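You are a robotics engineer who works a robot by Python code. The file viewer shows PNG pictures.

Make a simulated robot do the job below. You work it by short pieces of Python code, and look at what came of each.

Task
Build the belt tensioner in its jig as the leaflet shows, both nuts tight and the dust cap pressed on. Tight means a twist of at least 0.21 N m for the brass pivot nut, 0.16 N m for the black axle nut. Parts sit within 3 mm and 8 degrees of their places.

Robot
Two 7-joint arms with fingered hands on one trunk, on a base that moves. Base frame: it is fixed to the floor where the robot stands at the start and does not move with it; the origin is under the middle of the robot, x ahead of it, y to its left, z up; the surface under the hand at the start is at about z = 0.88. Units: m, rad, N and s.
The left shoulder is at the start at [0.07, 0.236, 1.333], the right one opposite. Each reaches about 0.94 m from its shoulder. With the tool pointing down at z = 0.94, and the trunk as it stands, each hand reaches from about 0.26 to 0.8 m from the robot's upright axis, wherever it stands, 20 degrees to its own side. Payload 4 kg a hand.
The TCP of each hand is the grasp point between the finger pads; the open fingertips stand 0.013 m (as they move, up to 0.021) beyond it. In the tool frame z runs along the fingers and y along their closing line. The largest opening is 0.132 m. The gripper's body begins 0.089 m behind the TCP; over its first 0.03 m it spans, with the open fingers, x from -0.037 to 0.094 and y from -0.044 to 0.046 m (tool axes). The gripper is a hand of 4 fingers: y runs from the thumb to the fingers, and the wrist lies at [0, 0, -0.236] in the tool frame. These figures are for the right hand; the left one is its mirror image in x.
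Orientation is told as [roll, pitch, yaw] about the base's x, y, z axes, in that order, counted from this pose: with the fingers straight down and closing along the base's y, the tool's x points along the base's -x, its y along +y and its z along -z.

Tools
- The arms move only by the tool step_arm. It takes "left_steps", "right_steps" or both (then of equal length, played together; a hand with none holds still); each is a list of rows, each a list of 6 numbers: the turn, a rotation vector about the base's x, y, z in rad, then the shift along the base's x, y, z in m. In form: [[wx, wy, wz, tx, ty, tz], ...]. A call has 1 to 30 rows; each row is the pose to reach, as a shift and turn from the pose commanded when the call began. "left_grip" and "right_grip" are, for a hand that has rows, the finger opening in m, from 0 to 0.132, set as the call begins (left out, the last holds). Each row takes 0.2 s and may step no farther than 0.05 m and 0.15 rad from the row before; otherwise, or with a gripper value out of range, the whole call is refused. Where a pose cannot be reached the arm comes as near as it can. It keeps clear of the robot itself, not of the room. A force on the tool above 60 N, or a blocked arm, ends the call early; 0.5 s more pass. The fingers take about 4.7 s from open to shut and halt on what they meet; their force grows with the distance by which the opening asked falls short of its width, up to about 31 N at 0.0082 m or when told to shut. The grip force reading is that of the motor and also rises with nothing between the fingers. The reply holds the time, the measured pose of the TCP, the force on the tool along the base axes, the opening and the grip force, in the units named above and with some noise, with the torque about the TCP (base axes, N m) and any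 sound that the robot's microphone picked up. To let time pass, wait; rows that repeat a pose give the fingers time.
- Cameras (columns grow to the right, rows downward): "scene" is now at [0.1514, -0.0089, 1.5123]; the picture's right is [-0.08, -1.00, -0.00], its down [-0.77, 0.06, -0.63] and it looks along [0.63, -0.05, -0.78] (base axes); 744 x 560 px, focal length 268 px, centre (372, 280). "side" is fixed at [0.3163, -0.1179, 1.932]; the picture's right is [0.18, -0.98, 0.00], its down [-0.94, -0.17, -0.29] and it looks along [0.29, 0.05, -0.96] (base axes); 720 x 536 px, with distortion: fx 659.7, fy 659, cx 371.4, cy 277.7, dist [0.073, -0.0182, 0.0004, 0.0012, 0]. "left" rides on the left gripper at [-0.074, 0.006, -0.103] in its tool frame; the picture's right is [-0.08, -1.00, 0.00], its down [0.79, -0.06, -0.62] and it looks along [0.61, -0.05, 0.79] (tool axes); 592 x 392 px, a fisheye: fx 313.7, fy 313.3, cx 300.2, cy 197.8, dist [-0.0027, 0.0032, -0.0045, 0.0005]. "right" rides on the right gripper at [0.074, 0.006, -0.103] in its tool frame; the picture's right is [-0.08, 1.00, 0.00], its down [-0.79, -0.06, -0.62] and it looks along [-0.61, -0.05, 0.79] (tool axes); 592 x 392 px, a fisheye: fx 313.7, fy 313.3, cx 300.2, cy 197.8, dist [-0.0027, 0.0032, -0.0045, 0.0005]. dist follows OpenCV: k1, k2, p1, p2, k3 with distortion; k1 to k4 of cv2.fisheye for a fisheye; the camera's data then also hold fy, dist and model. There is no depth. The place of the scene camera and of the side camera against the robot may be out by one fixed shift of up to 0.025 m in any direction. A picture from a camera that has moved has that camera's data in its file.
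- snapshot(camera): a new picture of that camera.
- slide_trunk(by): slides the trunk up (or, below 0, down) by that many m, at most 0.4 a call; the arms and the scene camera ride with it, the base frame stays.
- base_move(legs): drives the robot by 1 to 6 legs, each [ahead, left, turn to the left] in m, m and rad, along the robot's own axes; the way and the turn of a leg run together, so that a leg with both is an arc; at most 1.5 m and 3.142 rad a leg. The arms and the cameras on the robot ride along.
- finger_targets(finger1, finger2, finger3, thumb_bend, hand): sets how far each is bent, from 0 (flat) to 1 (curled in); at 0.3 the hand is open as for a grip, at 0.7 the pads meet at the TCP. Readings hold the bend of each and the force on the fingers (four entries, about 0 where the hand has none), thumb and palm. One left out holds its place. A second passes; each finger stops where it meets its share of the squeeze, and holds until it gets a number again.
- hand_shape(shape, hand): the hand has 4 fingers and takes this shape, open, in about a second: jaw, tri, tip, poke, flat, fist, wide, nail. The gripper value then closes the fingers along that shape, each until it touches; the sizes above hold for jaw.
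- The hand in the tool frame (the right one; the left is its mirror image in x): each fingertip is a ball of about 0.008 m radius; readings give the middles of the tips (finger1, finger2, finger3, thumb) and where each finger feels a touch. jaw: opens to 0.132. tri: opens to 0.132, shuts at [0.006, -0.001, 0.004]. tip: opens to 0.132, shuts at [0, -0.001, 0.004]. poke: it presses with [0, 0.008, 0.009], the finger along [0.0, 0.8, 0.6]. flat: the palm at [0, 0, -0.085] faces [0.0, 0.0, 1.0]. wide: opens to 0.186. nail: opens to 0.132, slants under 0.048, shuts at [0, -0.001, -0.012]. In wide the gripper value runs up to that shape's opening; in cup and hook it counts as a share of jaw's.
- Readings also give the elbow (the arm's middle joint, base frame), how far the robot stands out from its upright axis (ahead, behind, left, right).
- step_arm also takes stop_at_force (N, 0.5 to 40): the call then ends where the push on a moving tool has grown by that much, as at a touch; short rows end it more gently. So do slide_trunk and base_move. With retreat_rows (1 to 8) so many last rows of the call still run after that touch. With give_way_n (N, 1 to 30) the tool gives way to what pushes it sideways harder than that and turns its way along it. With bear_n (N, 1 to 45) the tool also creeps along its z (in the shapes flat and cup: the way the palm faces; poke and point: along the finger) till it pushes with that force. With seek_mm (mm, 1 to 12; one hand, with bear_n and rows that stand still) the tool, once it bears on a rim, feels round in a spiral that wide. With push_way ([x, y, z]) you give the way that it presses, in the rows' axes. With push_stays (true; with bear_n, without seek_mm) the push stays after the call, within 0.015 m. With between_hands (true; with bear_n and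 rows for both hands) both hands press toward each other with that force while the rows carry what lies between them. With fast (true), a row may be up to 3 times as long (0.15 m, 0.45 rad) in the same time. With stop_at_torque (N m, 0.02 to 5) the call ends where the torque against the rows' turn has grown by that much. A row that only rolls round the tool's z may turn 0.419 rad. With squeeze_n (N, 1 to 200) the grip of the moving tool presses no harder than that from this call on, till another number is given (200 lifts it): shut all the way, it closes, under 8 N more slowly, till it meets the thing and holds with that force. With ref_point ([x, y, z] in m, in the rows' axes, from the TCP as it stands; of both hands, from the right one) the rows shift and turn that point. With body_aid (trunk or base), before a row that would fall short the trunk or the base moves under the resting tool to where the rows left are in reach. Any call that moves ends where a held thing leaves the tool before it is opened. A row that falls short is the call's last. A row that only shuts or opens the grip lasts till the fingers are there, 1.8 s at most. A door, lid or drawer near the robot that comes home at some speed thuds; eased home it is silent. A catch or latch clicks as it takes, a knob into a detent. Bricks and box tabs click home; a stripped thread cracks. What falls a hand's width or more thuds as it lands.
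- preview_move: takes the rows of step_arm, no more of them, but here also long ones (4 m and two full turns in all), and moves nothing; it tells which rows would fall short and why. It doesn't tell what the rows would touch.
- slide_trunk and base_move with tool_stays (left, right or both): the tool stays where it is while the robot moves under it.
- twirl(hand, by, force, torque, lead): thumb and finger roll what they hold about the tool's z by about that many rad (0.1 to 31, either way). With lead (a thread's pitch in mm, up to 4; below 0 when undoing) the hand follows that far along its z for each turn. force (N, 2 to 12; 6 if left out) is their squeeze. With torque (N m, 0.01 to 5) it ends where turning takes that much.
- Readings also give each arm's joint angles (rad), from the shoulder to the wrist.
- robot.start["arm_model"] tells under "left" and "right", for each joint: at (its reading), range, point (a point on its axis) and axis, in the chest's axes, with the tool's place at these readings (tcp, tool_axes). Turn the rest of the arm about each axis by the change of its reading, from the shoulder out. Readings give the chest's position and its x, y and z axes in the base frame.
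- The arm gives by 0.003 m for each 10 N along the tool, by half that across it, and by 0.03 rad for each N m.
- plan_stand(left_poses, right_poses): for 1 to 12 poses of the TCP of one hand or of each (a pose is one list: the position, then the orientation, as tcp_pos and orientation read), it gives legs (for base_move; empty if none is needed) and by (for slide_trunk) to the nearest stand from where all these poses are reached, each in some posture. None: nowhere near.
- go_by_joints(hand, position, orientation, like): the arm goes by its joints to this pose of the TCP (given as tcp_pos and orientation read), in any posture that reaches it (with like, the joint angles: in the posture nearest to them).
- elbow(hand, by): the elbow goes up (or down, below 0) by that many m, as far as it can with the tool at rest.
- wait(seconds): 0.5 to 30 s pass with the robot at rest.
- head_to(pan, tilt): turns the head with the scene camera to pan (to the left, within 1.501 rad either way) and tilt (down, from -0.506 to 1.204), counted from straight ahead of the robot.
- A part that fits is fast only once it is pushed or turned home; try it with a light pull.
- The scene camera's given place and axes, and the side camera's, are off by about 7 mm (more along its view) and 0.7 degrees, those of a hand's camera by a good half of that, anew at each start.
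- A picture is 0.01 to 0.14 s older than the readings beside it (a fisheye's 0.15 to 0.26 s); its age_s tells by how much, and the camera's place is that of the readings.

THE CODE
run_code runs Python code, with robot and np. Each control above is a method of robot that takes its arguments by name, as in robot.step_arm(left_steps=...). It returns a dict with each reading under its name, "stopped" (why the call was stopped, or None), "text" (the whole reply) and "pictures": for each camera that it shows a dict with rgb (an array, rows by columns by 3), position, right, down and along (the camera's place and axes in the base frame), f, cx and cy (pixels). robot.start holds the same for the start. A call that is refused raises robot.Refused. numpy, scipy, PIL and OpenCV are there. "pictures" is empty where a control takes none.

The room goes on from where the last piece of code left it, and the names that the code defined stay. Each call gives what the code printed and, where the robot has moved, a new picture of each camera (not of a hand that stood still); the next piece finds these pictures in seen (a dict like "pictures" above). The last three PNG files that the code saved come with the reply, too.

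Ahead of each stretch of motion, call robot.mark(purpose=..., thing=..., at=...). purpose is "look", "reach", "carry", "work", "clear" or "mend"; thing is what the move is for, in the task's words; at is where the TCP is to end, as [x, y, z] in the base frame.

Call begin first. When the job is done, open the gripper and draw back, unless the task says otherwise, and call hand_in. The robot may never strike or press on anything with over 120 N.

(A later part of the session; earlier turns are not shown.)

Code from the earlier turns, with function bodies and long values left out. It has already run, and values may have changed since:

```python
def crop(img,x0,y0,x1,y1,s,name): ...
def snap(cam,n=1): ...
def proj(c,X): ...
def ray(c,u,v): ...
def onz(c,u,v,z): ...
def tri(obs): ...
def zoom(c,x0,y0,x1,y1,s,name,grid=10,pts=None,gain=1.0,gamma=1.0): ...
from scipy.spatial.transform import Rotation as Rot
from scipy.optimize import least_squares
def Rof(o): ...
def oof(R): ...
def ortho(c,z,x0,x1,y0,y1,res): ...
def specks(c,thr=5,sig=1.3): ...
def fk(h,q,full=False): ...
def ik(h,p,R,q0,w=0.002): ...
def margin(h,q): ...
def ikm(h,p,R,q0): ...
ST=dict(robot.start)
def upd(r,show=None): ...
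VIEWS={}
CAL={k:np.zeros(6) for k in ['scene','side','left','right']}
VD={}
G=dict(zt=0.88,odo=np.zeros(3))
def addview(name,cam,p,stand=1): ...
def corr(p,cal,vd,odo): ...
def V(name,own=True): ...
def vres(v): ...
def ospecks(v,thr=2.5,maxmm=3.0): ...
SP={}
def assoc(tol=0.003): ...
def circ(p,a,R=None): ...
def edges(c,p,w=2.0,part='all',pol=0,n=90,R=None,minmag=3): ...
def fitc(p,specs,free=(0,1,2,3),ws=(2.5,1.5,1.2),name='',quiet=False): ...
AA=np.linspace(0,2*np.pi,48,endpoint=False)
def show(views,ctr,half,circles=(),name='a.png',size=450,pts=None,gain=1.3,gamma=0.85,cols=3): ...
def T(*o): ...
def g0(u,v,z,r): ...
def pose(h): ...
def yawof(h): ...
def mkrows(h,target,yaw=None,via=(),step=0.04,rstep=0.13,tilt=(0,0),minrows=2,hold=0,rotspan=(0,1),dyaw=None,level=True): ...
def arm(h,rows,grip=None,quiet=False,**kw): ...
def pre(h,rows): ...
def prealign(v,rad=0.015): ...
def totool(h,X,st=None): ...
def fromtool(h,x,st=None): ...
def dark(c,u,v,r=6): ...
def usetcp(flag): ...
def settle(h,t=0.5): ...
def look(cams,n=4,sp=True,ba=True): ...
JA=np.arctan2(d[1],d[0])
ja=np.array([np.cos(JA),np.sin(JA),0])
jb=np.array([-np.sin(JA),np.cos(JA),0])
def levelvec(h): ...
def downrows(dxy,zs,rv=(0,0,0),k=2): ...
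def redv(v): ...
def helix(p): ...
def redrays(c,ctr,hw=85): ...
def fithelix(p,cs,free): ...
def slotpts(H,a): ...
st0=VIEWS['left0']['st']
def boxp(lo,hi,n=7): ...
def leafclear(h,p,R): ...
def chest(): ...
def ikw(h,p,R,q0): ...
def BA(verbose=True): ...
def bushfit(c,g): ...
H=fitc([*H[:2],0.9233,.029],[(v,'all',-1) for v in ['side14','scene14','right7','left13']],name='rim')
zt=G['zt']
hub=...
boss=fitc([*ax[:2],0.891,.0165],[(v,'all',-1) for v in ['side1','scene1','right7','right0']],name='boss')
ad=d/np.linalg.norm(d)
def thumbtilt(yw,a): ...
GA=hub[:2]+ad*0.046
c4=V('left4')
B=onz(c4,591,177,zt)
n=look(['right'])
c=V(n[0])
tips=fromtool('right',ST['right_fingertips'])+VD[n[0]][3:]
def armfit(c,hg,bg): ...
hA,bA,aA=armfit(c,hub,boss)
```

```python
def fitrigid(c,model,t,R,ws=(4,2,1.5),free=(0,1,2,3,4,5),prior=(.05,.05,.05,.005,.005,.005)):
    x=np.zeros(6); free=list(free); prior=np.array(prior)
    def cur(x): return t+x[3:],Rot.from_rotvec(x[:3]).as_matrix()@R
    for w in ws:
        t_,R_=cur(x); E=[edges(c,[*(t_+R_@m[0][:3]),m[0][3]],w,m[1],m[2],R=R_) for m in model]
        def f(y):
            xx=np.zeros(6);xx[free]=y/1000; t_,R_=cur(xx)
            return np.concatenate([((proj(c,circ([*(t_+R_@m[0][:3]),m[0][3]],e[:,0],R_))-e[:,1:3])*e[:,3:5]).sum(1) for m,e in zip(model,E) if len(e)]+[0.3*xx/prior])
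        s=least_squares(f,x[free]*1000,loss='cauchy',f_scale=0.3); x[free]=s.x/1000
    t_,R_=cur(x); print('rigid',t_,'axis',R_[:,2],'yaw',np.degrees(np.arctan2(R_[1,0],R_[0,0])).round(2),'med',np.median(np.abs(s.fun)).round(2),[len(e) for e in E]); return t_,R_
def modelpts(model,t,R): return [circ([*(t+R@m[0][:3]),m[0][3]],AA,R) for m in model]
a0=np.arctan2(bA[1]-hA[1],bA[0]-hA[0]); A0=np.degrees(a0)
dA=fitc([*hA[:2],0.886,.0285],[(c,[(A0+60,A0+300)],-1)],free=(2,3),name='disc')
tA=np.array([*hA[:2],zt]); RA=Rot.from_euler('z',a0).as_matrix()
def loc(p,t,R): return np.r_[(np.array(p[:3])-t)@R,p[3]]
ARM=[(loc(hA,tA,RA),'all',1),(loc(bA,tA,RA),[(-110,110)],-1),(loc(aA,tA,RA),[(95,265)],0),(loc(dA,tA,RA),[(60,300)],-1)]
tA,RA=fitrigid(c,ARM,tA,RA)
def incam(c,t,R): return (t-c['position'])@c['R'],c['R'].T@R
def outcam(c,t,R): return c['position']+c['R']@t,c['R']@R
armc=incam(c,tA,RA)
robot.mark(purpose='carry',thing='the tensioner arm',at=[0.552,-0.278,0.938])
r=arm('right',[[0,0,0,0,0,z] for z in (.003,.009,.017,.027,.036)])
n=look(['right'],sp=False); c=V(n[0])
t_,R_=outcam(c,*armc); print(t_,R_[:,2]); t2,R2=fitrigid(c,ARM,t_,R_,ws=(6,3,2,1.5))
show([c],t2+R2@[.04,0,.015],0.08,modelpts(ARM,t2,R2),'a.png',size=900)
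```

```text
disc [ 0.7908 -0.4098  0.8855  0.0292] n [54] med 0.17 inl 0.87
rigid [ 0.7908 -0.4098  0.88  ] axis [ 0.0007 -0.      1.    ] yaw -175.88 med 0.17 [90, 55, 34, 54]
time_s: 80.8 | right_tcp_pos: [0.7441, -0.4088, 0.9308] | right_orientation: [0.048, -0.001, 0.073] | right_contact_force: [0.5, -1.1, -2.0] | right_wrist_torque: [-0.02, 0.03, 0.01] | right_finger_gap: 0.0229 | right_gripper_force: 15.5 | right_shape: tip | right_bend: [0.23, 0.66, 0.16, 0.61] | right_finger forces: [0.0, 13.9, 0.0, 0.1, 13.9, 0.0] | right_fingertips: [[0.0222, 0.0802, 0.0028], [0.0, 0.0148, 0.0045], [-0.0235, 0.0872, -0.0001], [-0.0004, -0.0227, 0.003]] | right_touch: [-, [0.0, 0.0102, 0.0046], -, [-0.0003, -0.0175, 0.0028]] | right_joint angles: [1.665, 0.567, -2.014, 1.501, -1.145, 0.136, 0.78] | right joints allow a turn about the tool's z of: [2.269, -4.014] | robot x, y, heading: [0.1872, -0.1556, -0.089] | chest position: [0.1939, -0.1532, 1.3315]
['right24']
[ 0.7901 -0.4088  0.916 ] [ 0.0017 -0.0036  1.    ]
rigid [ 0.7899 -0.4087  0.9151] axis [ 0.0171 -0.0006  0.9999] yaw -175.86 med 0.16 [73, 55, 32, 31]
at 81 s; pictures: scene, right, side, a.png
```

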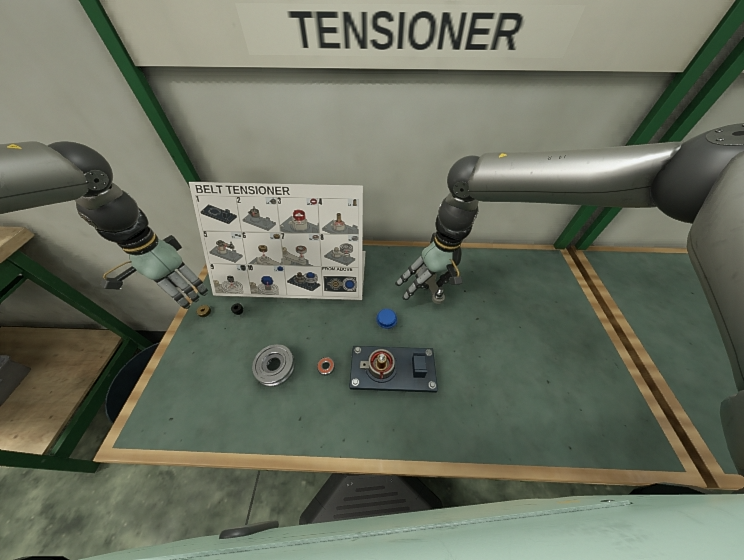

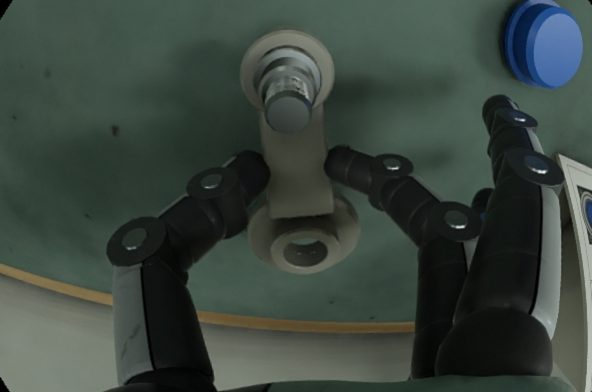

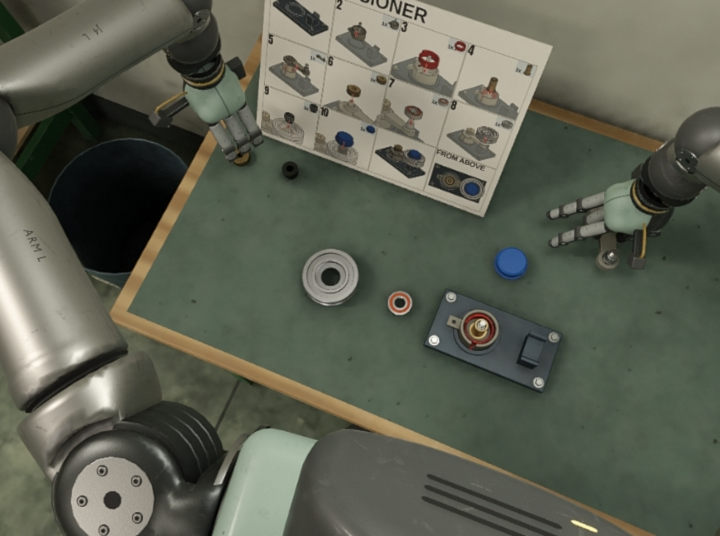

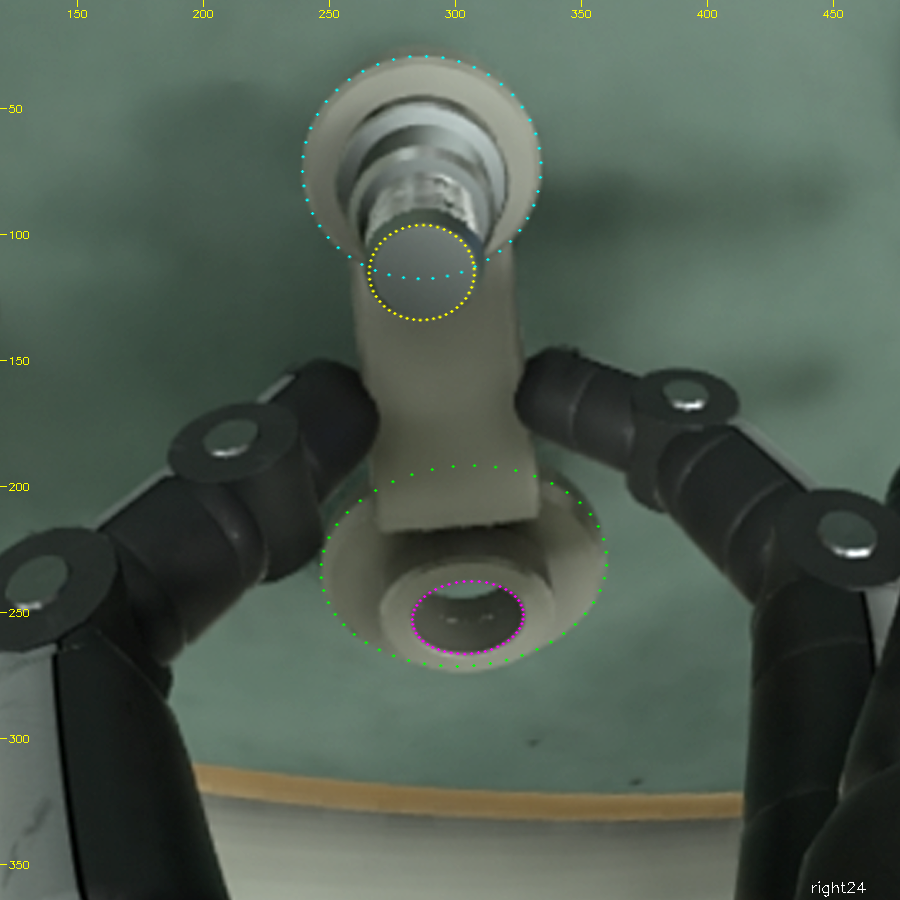

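```python
p0,Rc=pose('right'); armc=incam(c,t2,R2)
dy=(JA+np.pi-np.arctan2(R2[1,0],R2[0,0])+np.pi)%(2*np.pi)-np.pi; Rz=Rot.from_euler('z',dy).as_matrix()
PV=np.array([0.5611,-0.2331])
tgt=np.r_[PV,0.966]-Rz@(t2-p0)
rows=mkrows('right',tgt,dyaw=dy,level=False,via=[p0+[-.005,.003,.07],tgt+[.01,-.006,.03]],rotspan=(0.02,0.92))
pre('right',rows)
r=arm('right',rows); settle('right'); print(tgt)
n=look(['right','scene','side']); c=V(n[0])
t_,R_=outcam(c,*armc); print(t_,R_[:,2]); t2,R2=fitrigid(c,ARM,t_,R_,ws=(6,3,2,1.5))
crad=np.array([np.r_[PV,0.931]-ja*t+jb*s for t in np.linspace(.0725,.0975,8) for s in(-.017,.017,-.021,.021)])
show([c],t2+R2@[.04,0,.005],0.085,modelpts(ARM,t2,R2)+[H,crad],'a.png',size=1000)
show(n[1:],t2+R2@[.03,0,-.01],0.085,modelpts(ARM,t2,R2)+[H,crad],'b.png',size=600)
```

```text
14 rows: every row is in reach
right fingertips at the last pose, as now bent (base frame): [[0.465, -0.282, 0.981], [0.534, -0.273, 0.976], [0.469, -0.235, 0.985], [0.572, -0.281, 0.977]]
time_s: 83.8 | right_tcp_pos: [0.5485, -0.2778, 0.9817] | right_orientation: [0.052, -0.006, 1.355] | right_contact_force: [0.0, 0.2, -2.1] | right_wrist_torque: [-0.02, 0.05, 0.0] | right_finger_gap: 0.0229 | right_gripper_force: 16.1 | right_shape: tip | right_bend: [0.23, 0.66, 0.16, 0.61] | right_finger forces: [0.1, 13.9, 0.0, 0.0, 13.9, 0.1] | right_fingertips: [[0.0222, 0.0802, 0.0028], [0.0, 0.0148, 0.0045], [-0.0235, 0.0872, -0.0001], [-0.0004, -0.0227, 0.003]] | right_touch: [-, [-0.0002, 0.0098, 0.0046], -, [-0.0002, -0.0173, 0.0026]] | right_joint angles: [1.817, 0.443, -1.983, 2.22, -1.176, 0.042, 0.286] | right joints allow a turn about the tool's z of: [2.618, -3.316] | robot x, y, heading: [0.1872, -0.1556, -0.089] | chest position: [0.1925, -0.1533, 1.3325]
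settle [0.5485, -0.2778, 0.9817] [0.5488, -0.278, 0.982] [0.052, -0.006, 1.355] [0.052, -0.006, 1.355] F [0.06, 0.11, -1.87] [-0.1, -0.8, -2.0]
[ 0.5483 -0.2771  0.9817]
chi2 635 dof 1639 zt 0.88 L [-1.5  2.  -1.5 -2.2 -0.2 -3.8] R [-3.2 -3.   1.6 -1.9  4.6  3.2]
right25 9 rms 0.12 vd [ 0.3 -0.3  0.3 -0.2  0.9 -1.3]
scene25 49 rms 0.12 vd [ 0.   0.1  0.2 -0.  -0.  -0. ]
side25 37 rms 0.09 vd [0. 0. 0. 0. 0. 0.]
[ 0.5615 -0.2329  0.965 ] [0.0079 0.01   0.9999]
rigid [ 0.5616 -0.2328  0.9652] axis [0.0022 0.0107 0.9999] yaw -102.34 med 0.2 [90, 51, 36, 44]
at 84 s; pictures: scene, right, side, a.png, b.png
```

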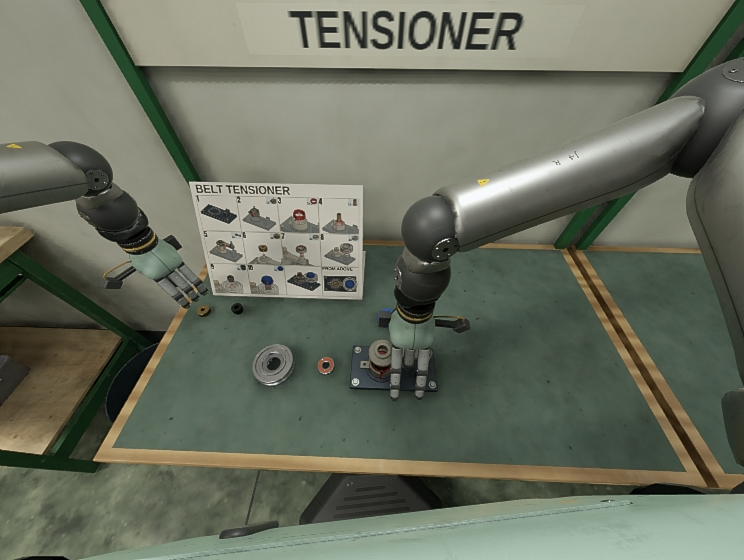

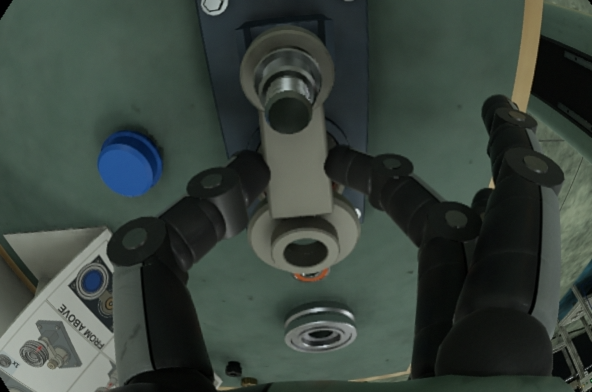

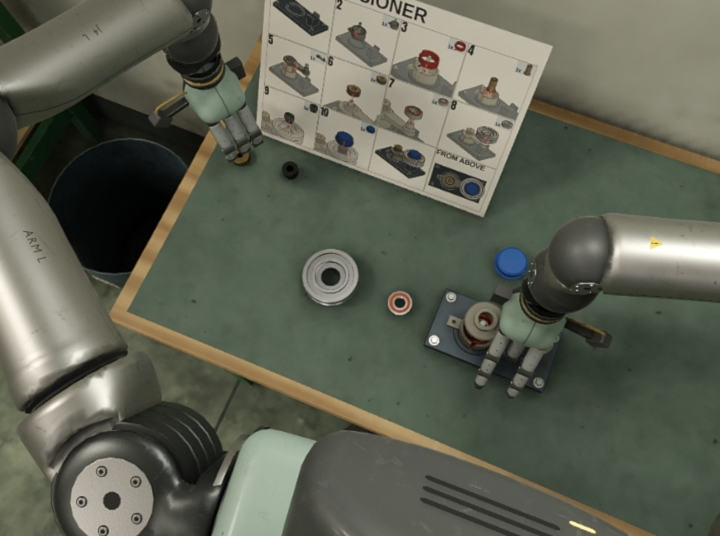

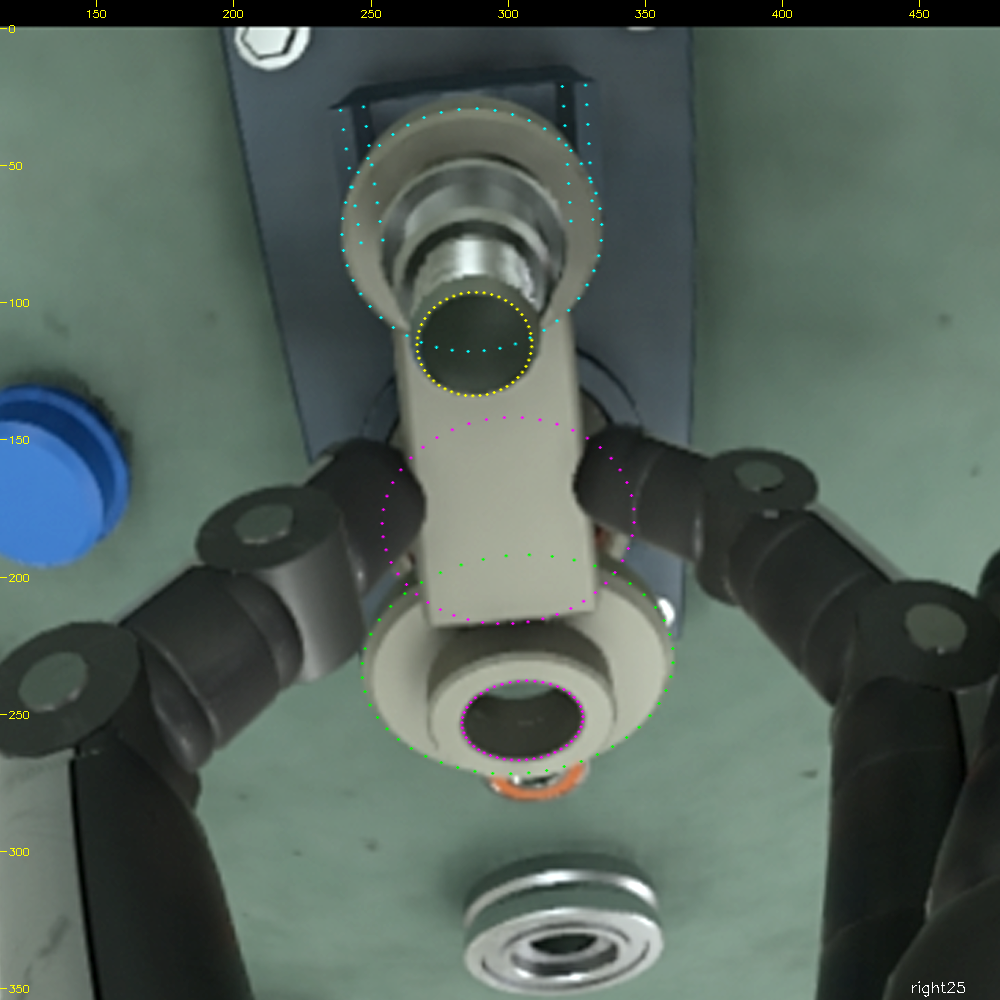

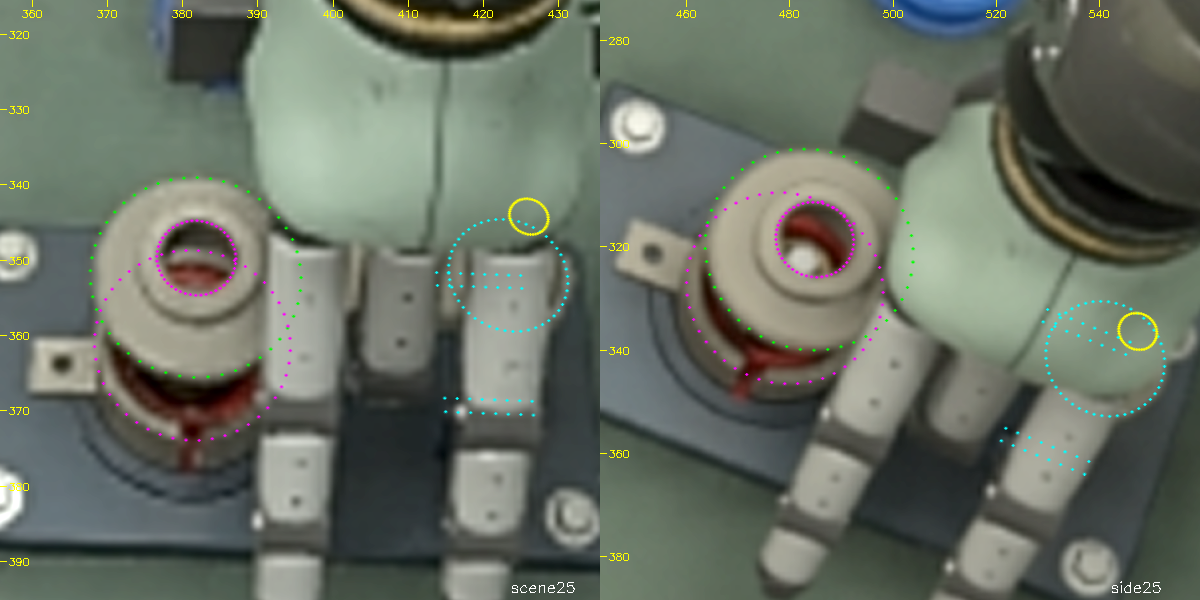

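```python
armc=incam(c,t2,R2); vd=VD[n[0]].copy()
r=arm('right',downrows([-0.0004,-0.0002],[.003,.009,.015,.019,.020]))
n=look(['right','scene','side']); c=V(n[0])
t_,R_=outcam(c,*armc); t2,R2=fitrigid(c,ARM,t_,R_)
print('by reading',outcam(corr(VIEWS[n[0]],CAL['right'],vd,G['odo']),*armc)[0])
hs_=fitc([*(t2+R2@ARM[0][0][:3]),.0105],[(v,'all',1) for v in n[1:]],free=(0,1),name='bore by fixed cams')
ds_=fitc([*(t2+R2@ARM[3][0][:3]),.029],[(v,[(-30,200)],-1) for v in n[1:]],free=(0,1,3),name='disc by fixed cams')
H=fitc(H,[(v,'all',-1) for v in ['side21','scene21']],free=(0,1,3),name='rim')
show(n[1:],t2+R2@[.0,0,0],0.05,modelpts(ARM,t2,R2),'b.png',size=600)
```

```text
time_s: 85.6 | right_tcp_pos: [0.5479, -0.2754, 0.961] | right_orientation: [0.051, -0.006, 1.354] | right_contact_force: [-0.3, 0.0, -2.0] | right_wrist_torque: [0.02, -0.02, -0.01] | right_finger_gap: 0.0229 | right_gripper_force: 15.3 | right_shape: tip | right_bend: [0.23, 0.66, 0.16, 0.61] | right_finger forces: [0.1, 13.9, 0.0, 0.0, 13.8, 0.0] | right_fingertips: [[0.0222, 0.0802, 0.0028], [0.0, 0.0148, 0.0045], [-0.0235, 0.0872, -0.0001], [-0.0004, -0.0227, 0.003]] | right_touch: [-, [-0.0004, 0.0101, 0.0053], -, [0.0001, -0.0162, 0.0028]] | right_joint angles: [1.773, 0.433, -2.007, 2.197, -1.161, -0.005, 0.271] | right joints allow a turn about the tool's z of: [2.793, -3.316] | robot x, y, heading: [0.1872, -0.1556, -0.089] | chest position: [0.1924, -0.1533, 1.3325]
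chi2 678 dof 1825 zt 0.88 L [-1.5  1.8 -1.2 -2.1 -0.2 -3.9] R [-3.1 -3.   1.8 -2.   4.6  3.1]
right26 7 rms 0.23 vd [-0.7  0.   0.7  0.6 -0.8  0.3]
scene26 47 rms 0.1 vd [ 0.   0.   0.1 -0.1  0.   0. ]
side26 39 rms 0.1 vd [0. 0. 0. 0. 0. 0.]
rigid [ 0.5615 -0.2322  0.9458] axis [0.0056 0.0116 0.9999] yaw -102.4 med 0.19 [85, 52, 34, 49]
by reading [ 0.5608 -0.2304  0.9442]
bore by fixed cams [ 0.5609 -0.2324  0.9623  0.0105] n [88, 83] med 0.11 inl 0.9
disc by fixed cams [ 0.5602 -0.2328  0.9513  0.0289] n [58, 58] med 0.13 inl 0.94
rim [ 0.5613 -0.2332  0.9235  0.0289] n [87, 87] med 0.09 inl 1.0
at 86 s; pictures: scene, right, side, b.png
```

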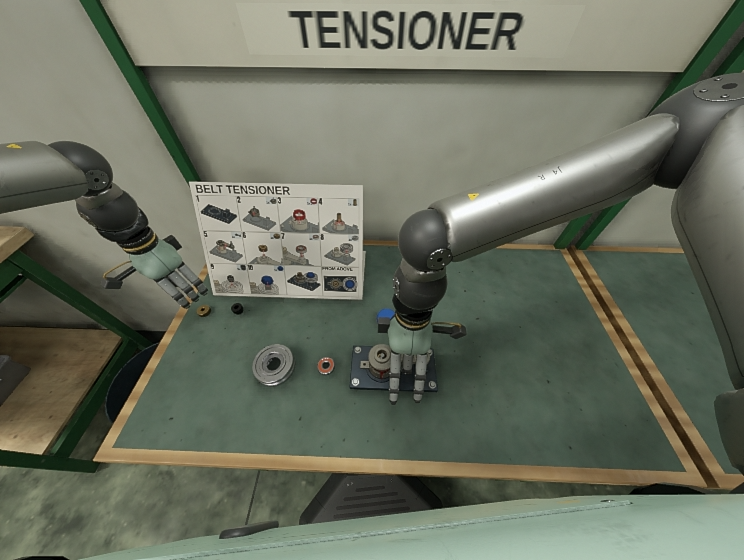

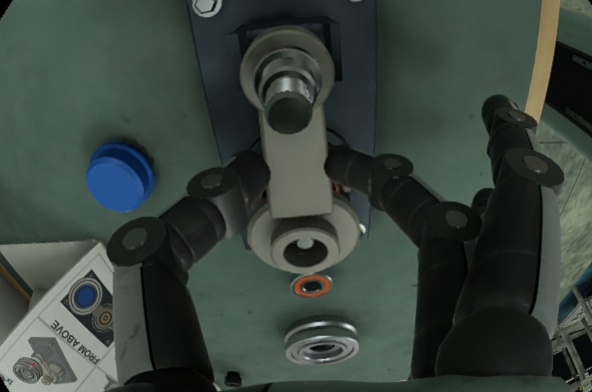

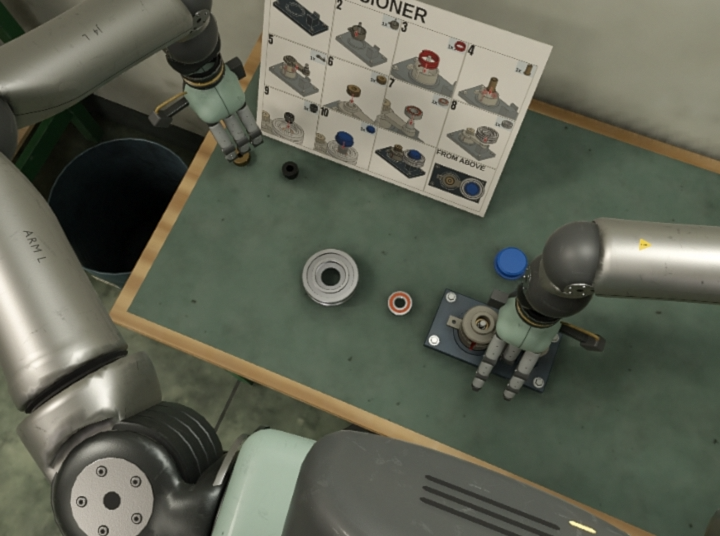

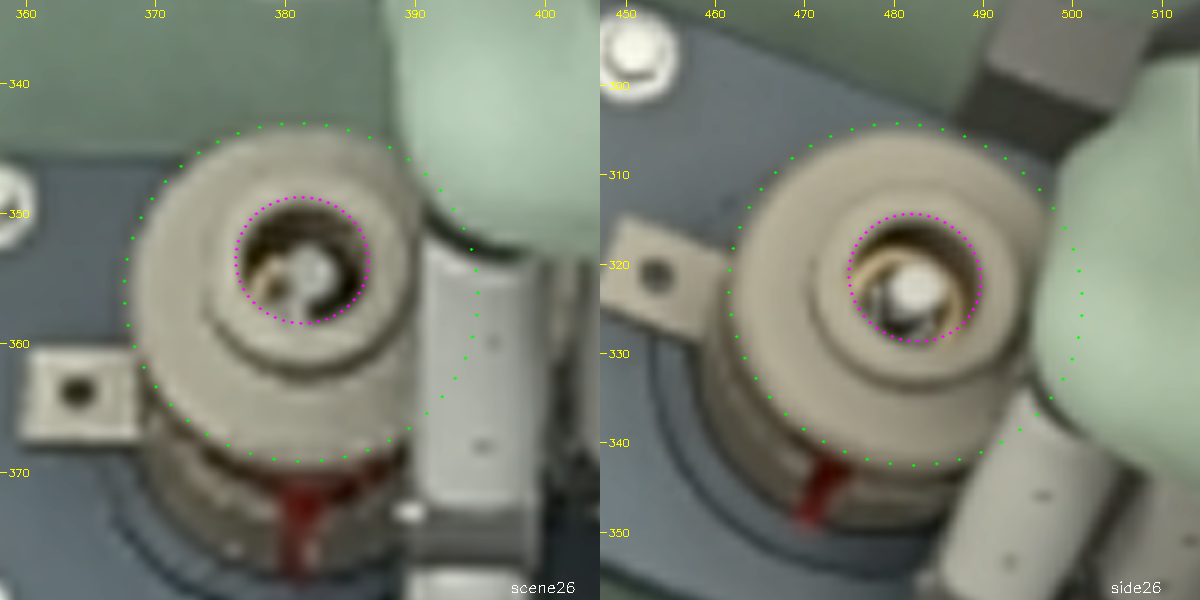

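```python
armc=incam(c,t2,R2)
r=arm('right',downrows([0.0,-0.0007],[.001,.002,.004,.006,.008],k=1),stop_at_force=4)
n=look(['right']); c=V(n[0])
t_,R_=outcam(c,*armc); t2,R2=fitrigid(c,ARM,t_,R_,ws=(8,4,2,1.5))
if ST['stopped'] is None and np.hypot(*R2[:2,2])<0.025 and t2[2]<0.940:
    r=arm('right',downrows([0,0],[.002,.005,.008,.0105,.0125,.014,.015,.016,.017,.018]),stop_at_force=4.5)
    n=look(['right','side','scene']); c=V(n[0])
    t_,R_=outcam(c,*armc); t2,R2=fitrigid(c,ARM,t_,R_,ws=(8,4,2,1.5))
show([c],t2+R2@[.04,0,.005],0.085,modelpts(ARM,t2,R2),'a.png',size=1000)
```

```text
time_s: 87.0 | right_tcp_pos: [0.5482, -0.2776, 0.9527] | right_orientation: [0.052, -0.008, 1.354] | right_contact_force: [-0.4, -0.3, -0.9] | right_wrist_torque: [0.01, -0.04, -0.04] | right_finger_gap: 0.0223 | right_gripper_force: 16.0 | right_shape: tip | right_bend: [0.27, 0.65, 0.16, 0.61] | right_finger forces: [0.0, 13.1, 0.0, 0.1, 13.6, 0.0] | right_fingertips: [[0.0235, 0.0779, 0.0035], [-0.0008, 0.0162, 0.0044], [-0.0235, 0.0872, -0.0001], [-0.0004, -0.0227, 0.003]] | right_touch: [-, [-0.0002, 0.0105, 0.0053], -, [0.0, -0.0157, 0.0032]] | right_joint angles: [1.756, 0.431, -2.016, 2.187, -1.154, -0.024, 0.26] | right joints allow a turn about the tool's z of: [2.793, -3.316] | robot x, y, heading: [0.1872, -0.1556, -0.089] | chest position: [0.1924, -0.1534, 1.3325]
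chi2 684 dof 1837 zt 0.88 L [-1.5  1.9 -1.3 -2.2 -0.2 -3.9] R [-2.9 -2.9  1.7 -2.   4.7  3.1]
right27 6 rms 0.1 vd [-0.2  0.6  0.3 -0.3  0.6  0.7]
rigid [ 0.5609 -0.2324  0.9402] axis [-0.0091 -0.0308  0.9995] yaw -102.57 med 0.18 [90, 55, 34, 54]
at 87 s; pictures: scene, right, side, a.png
```

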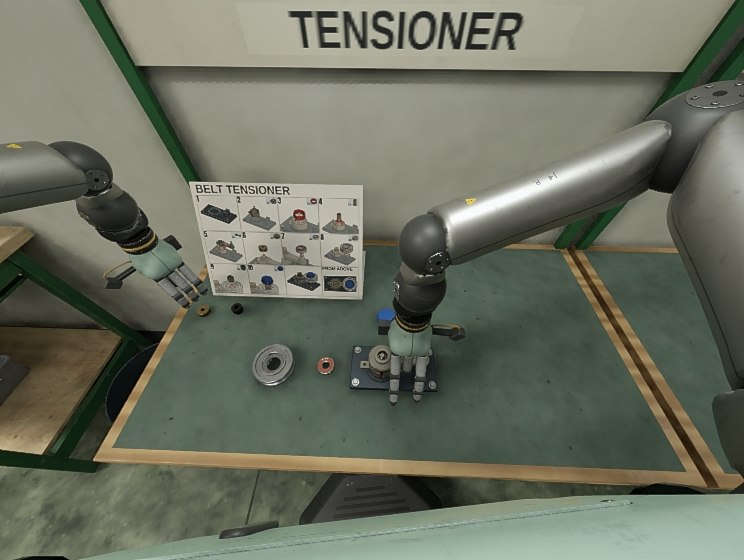

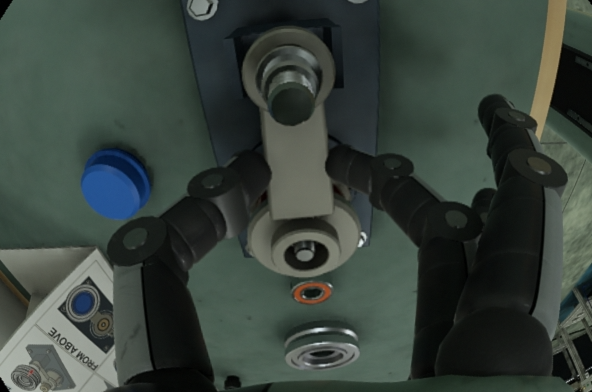

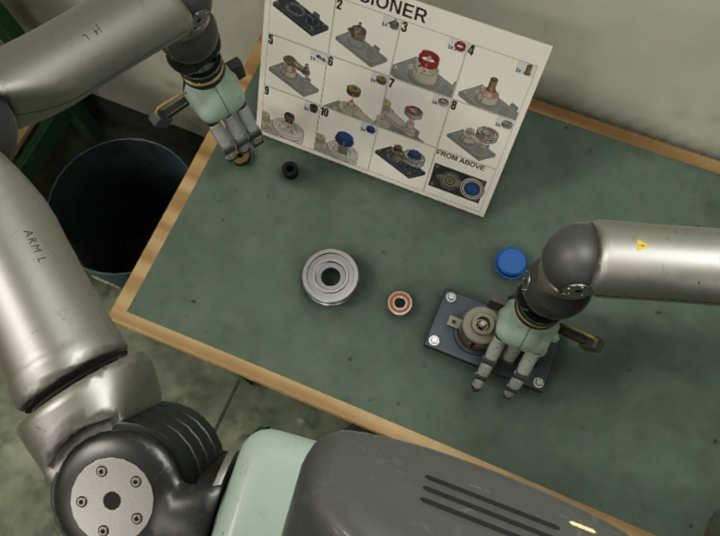

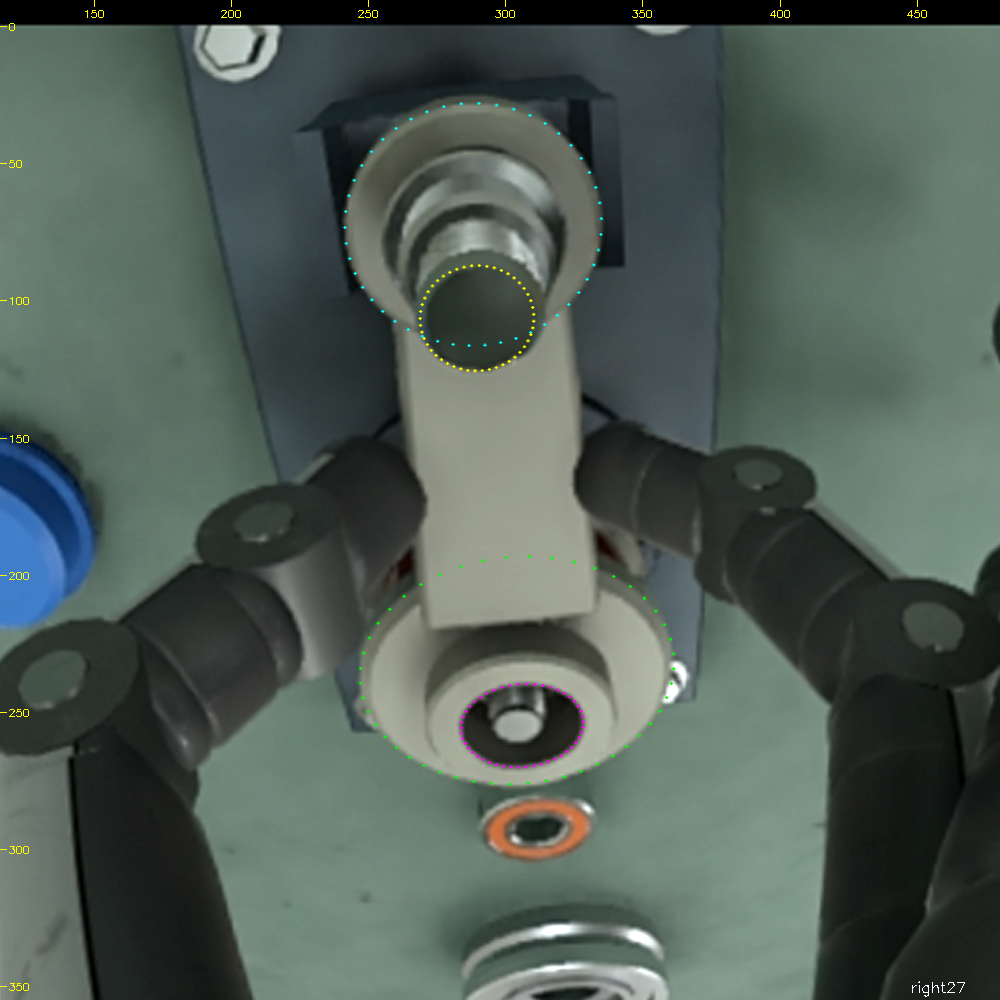

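```python
n2=look(['side','scene'],n=8)
c=V('right27'); t2,R2=fitrigid(c,ARM,t2,R2)
top=t2+R2@ARM[0][0][:3]; print('bore top',top)
s1=fitc([*PV,0.9562,.0042],[(c,'far',-1)],free=(0,1),ws=(3,1.5),name='stud right27')
for v in n2:
    fitc([*top,.0105],[(v,'all',1)],free=(0,1,3),ws=(1.5,1),name='bore '+v)
    fitc([*PV,0.9562,.0042],[(v,'all',-1)],free=(0,1,3),ws=(1,1),name='stud '+v)
    fitc([*(t2+R2@ARM[3][0][:3]),.029],[(v,[(-30,200)],-1)],free=(0,1,3),name='disc '+v)
sall=fitc([*PV,0.9562,.0042],[('left10','far',-1),('left11','far',-1),('left13','far',-1),(c,'far',-1),(n2[0],'all',-1)],free=(0,1,2),ws=(1.5,1),name='stud all')
SP['right20']=ospecks('right20',maxmm=4); assoc(.003); BA(False)
c20=V('right20')
fitc([*PV,0.9562,.0042],[(c20,'all',-1)],free=(0,1,3),ws=(3,1.5),name='stud right20')
fitc([*PV,0.9415,.0097],[(c20,[(-40,30),(150,220)],-1)],free=(0,1,3),ws=(3,1.5),name='bush right20')
fitc([*PV,0.9415,.0097],[('side21','all',-1)],free=(0,1,3),ws=(1,1),name='bush side21')
show([c]+n2,top,0.022,[[*top,.0108],sall],'a.png')
```

```text
chi2 717 dof 2013 zt 0.88 L [-1.5  1.9 -1.3 -2.2 -0.2 -3.9] R [-2.9 -2.9  1.7 -2.   4.7  3.1]
side28 38 rms 0.09 vd [0. 0. 0. 0. 0. 0.]
scene28 50 rms 0.11 vd [-0.  -0.   0.1 -0.1  0.1 -0. ]
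rigid [ 0.5609 -0.2324  0.9402] axis [-0.0092 -0.0307  0.9995] yaw -102.57 med 0.17 [90, 55, 34, 54]
bore top [ 0.5607 -0.2329  0.9567]
stud right27 [ 0.5614 -0.2331  0.9562  0.0042] n [45] med 0.11 inl 1.0
bore side28 [ 0.5608 -0.2333  0.9567  0.0106] n [79] med 0.08 inl 0.92
stud side28 [ 0.5615 -0.2332  0.9562  0.0041] n [65] med 0.2 inl 0.83
disc side28 [ 0.5605 -0.2333  0.9457  0.0287] n [56] med 0.14 inl 0.95
bore scene28 [ 0.5606 -0.2337  0.9567  0.0107] n [87] med 0.08 inl 0.95
stud scene28 [ 0.562  -0.2331  0.9562  0.0044] n [88] med 0.05 inl 0.94
disc scene28 [ 0.5605 -0.2334  0.9457  0.0292] n [58] med 0.1 inl 0.97
stud all [ 0.5613 -0.2331  0.9562  0.0042] n [45, 36, 43, 45, 68] med 0.23 inl 0.81
stud right20 [ 0.5608 -0.2318  0.9562  0.0042] n [90] med 0.09 inl 1.0
bush right20 [ 0.5606 -0.2319  0.9415  0.0098] n [35] med 0.1 inl 1.0
bush side21 [ 0.5618 -0.2334  0.9415  0.01  ] n [90] med 0.11 inl 1.0
at 87 s; pictures: a.png
```

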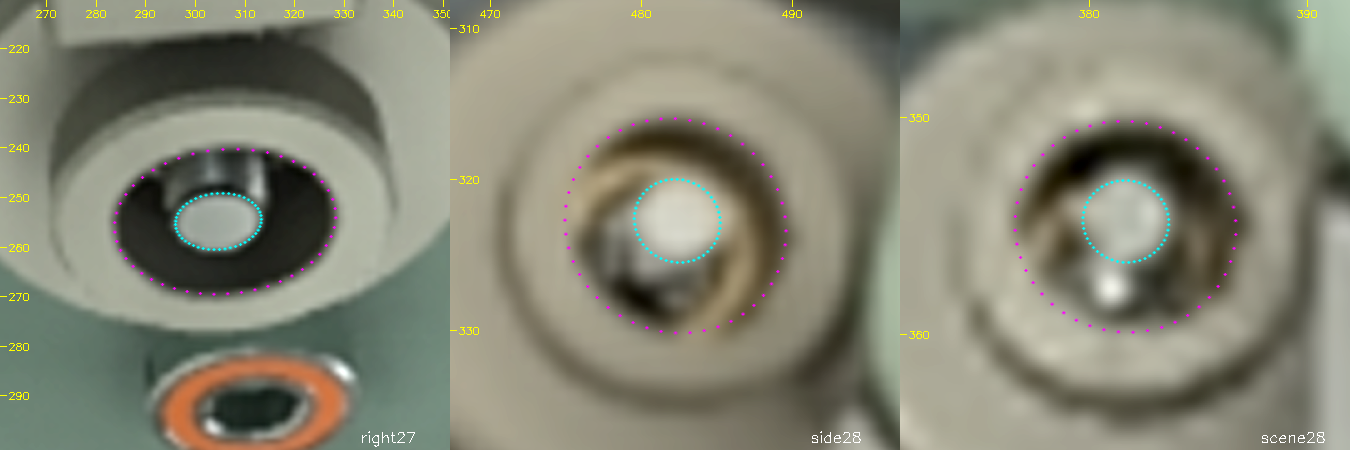

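```python
armc=incam(c,t2,R2)
w=np.cross(R2[:,2],[0,0,1.])+[0,0,0.002]; ref=t2-(pose('right')[0]+VD['right27'][3:])
rows=[[*(w*.5),0.0003,-0.0003,0.0003],[*w,0.0007,-0.0006,0.0002]]+[[*w,0.0007,-0.0006,-z] for z in (.0005,.0015,.0025,.004)]
r=arm('right',rows,ref_point=[float(a) for a in ref],stop_at_force=4)
n=look(['right','side']); c=V(n[0])
t_,R_=outcam(c,*armc); print(t_,R_[:,2]); t2,R2=fitrigid(c,ARM,t_,R_,ws=(8,4,2,1.5))
```

```text
time_s: 88.5 | right_tcp_pos: [0.5504, -0.277, 0.9513] | right_orientation: [0.053, 0.028, 1.36] | right_contact_force: [0.1, 0.0, -1.3] | right_wrist_torque: [-0.03, 0.01, 0.02] | right_finger_gap: 0.0222 | right_gripper_force: 15.9 | right_shape: tip | right_bend: [0.27, 0.65, 0.16, 0.61] | right_finger forces: [0.1, 13.2, 0.0, 0.0, 13.2, 0.0] | right_fingertips: [[0.0235, 0.0779, 0.0035], [-0.0008, 0.0162, 0.0044], [-0.0235, 0.0872, -0.0001], [-0.0004, -0.0227, 0.003]] | right_touch: [-, [0.0001, 0.011, 0.004], -, [-0.0001, -0.0164, 0.0031]] | right_joint angles: [1.756, 0.396, -2.018, 2.164, -1.176, -0.007, 0.269] | right joints allow a turn about the tool's z of: [2.793, -3.316] | robot x, y, heading: [0.1872, -0.1556, -0.089] | chest position: [0.1925, -0.1532, 1.3325]
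chi2 768 dof 2105 zt 0.88 L [-1.4  2.  -1.4 -2.2 -0.2 -3.8] R [-2.8 -2.9  1.6 -1.9  4.7  3.2]
right29 4 rms 0.13 vd [ 0.7  0.1 -0.1 -1.1  0.2  0.4]
side29 37 rms 0.08 vd [0. 0. 0. 0. 0. 0.]
[ 0.5617 -0.2325  0.9367] [-0.001   0.0034  1.    ]
rigid [ 0.5616 -0.2329  0.9345] axis [0.0017 0.0459 0.9989] yaw -102.1 med 0.2 [90, 55, 35, 51]
at 89 s; pictures: scene, side
```

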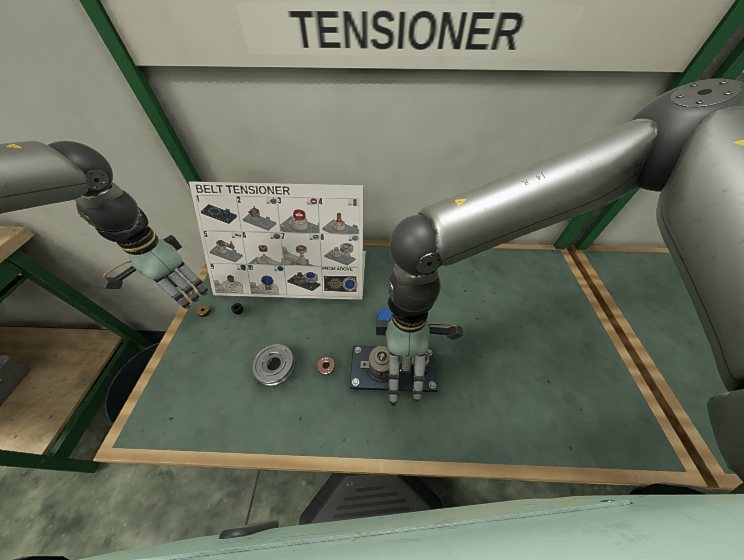

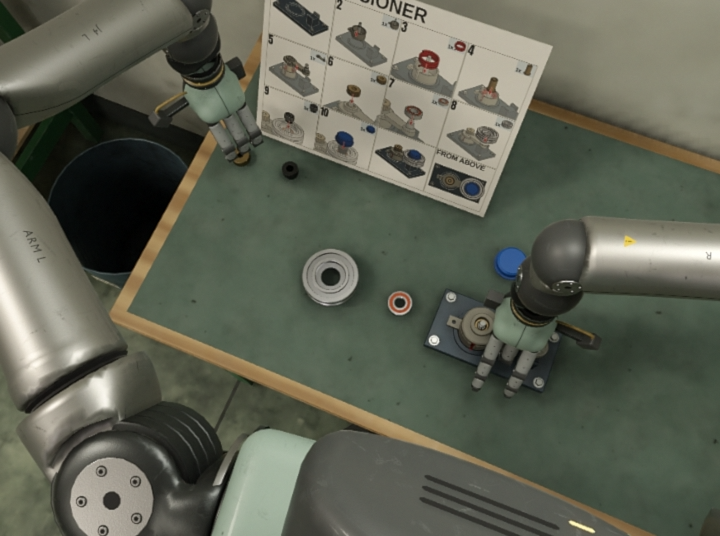

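```python
armc=incam(c,t2,R2)
w=np.cross(R2[:,2],[0,0,1.])*0.8; ref=t2-(pose('right')[0]+VD[n[0]][3:])
rows=downrows([-0.0001,-0.0002],[.001,.003,.005,.007,.009,.0105,.0115,.0125,.0135,.0145],w,k=2)
r=arm('right',rows,ref_point=[float(a) for a in ref],stop_at_force=4.5)
n=look(['right','side','scene']); c=V(n[0])
t_,R_=outcam(c,*armc); print(t_,R_[:,2]); t2,R2=fitrigid(c,ARM,t_,R_,ws=(8,4,2,1.5))
show([c],t2+R2@[.04,0,.005],0.085,modelpts(ARM,t2,R2),'a.png',size=1000)
```

```text
time_s: 90.9 | right_tcp_pos: [0.5501, -0.2785, 0.9389] | right_orientation: [0.056, -0.003, 1.359] | right_contact_force: [-0.8, 0.7, -0.1] | right_wrist_torque: [0.02, 0.04, 0.02] | right_finger_gap: 0.0222 | right_gripper_force: 15.8 | right_shape: tip | right_bend: [0.27, 0.65, 0.16, 0.61] | right_finger forces: [0.0, 14.0, 0.0, 0.1, 13.8, 0.0] | right_fingertips: [[0.0235, 0.0779, 0.0035], [-0.0008, 0.0162, 0.0044], [-0.0235, 0.0872, -0.0001], [-0.0004, -0.0227, 0.003]] | right_touch: [-, [-0.0002, 0.011, 0.0046], -, [-0.0002, -0.0164, 0.0026]] | right_joint angles: [1.735, 0.422, -2.044, 2.161, -1.131, -0.042, 0.234] | right joints allow a turn about the tool's z of: [2.793, -3.316] | robot x, y, heading: [0.1872, -0.1556, -0.089] | chest position: [0.1928, -0.1529, 1.3335] | stopped in row 9 (right hand): the force on the tool changed by as much as was asked; the commanded pose now lies on the row's line, as far along as the tool got
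chi2 808 dof 2299 zt 0.88 L [-1.4  2.1 -1.5 -2.2 -0.2 -3.8] R [-2.9 -2.8  1.5 -1.8  4.7  3.2]
right30 3 rms 0.05 vd [ 0.2  0.1  0.8 -0.9  0.3  0. ]
side30 39 rms 0.08 vd [0. 0. 0. 0. 0. 0.]
scene30 55 rms 0.11 vd [ 0.   0.   0.1 -0.  -0.1 -0. ]
[ 0.5615 -0.2338  0.9231] [-0.0019  0.0154  0.9999]
rigid [ 0.5613 -0.2336  0.924 ] axis [-0.0004  0.      1.    ] yaw -102.0 med 0.23 [71, 55, 34, 55]
at 91 s; pictures: scene, right, side, a.png
```

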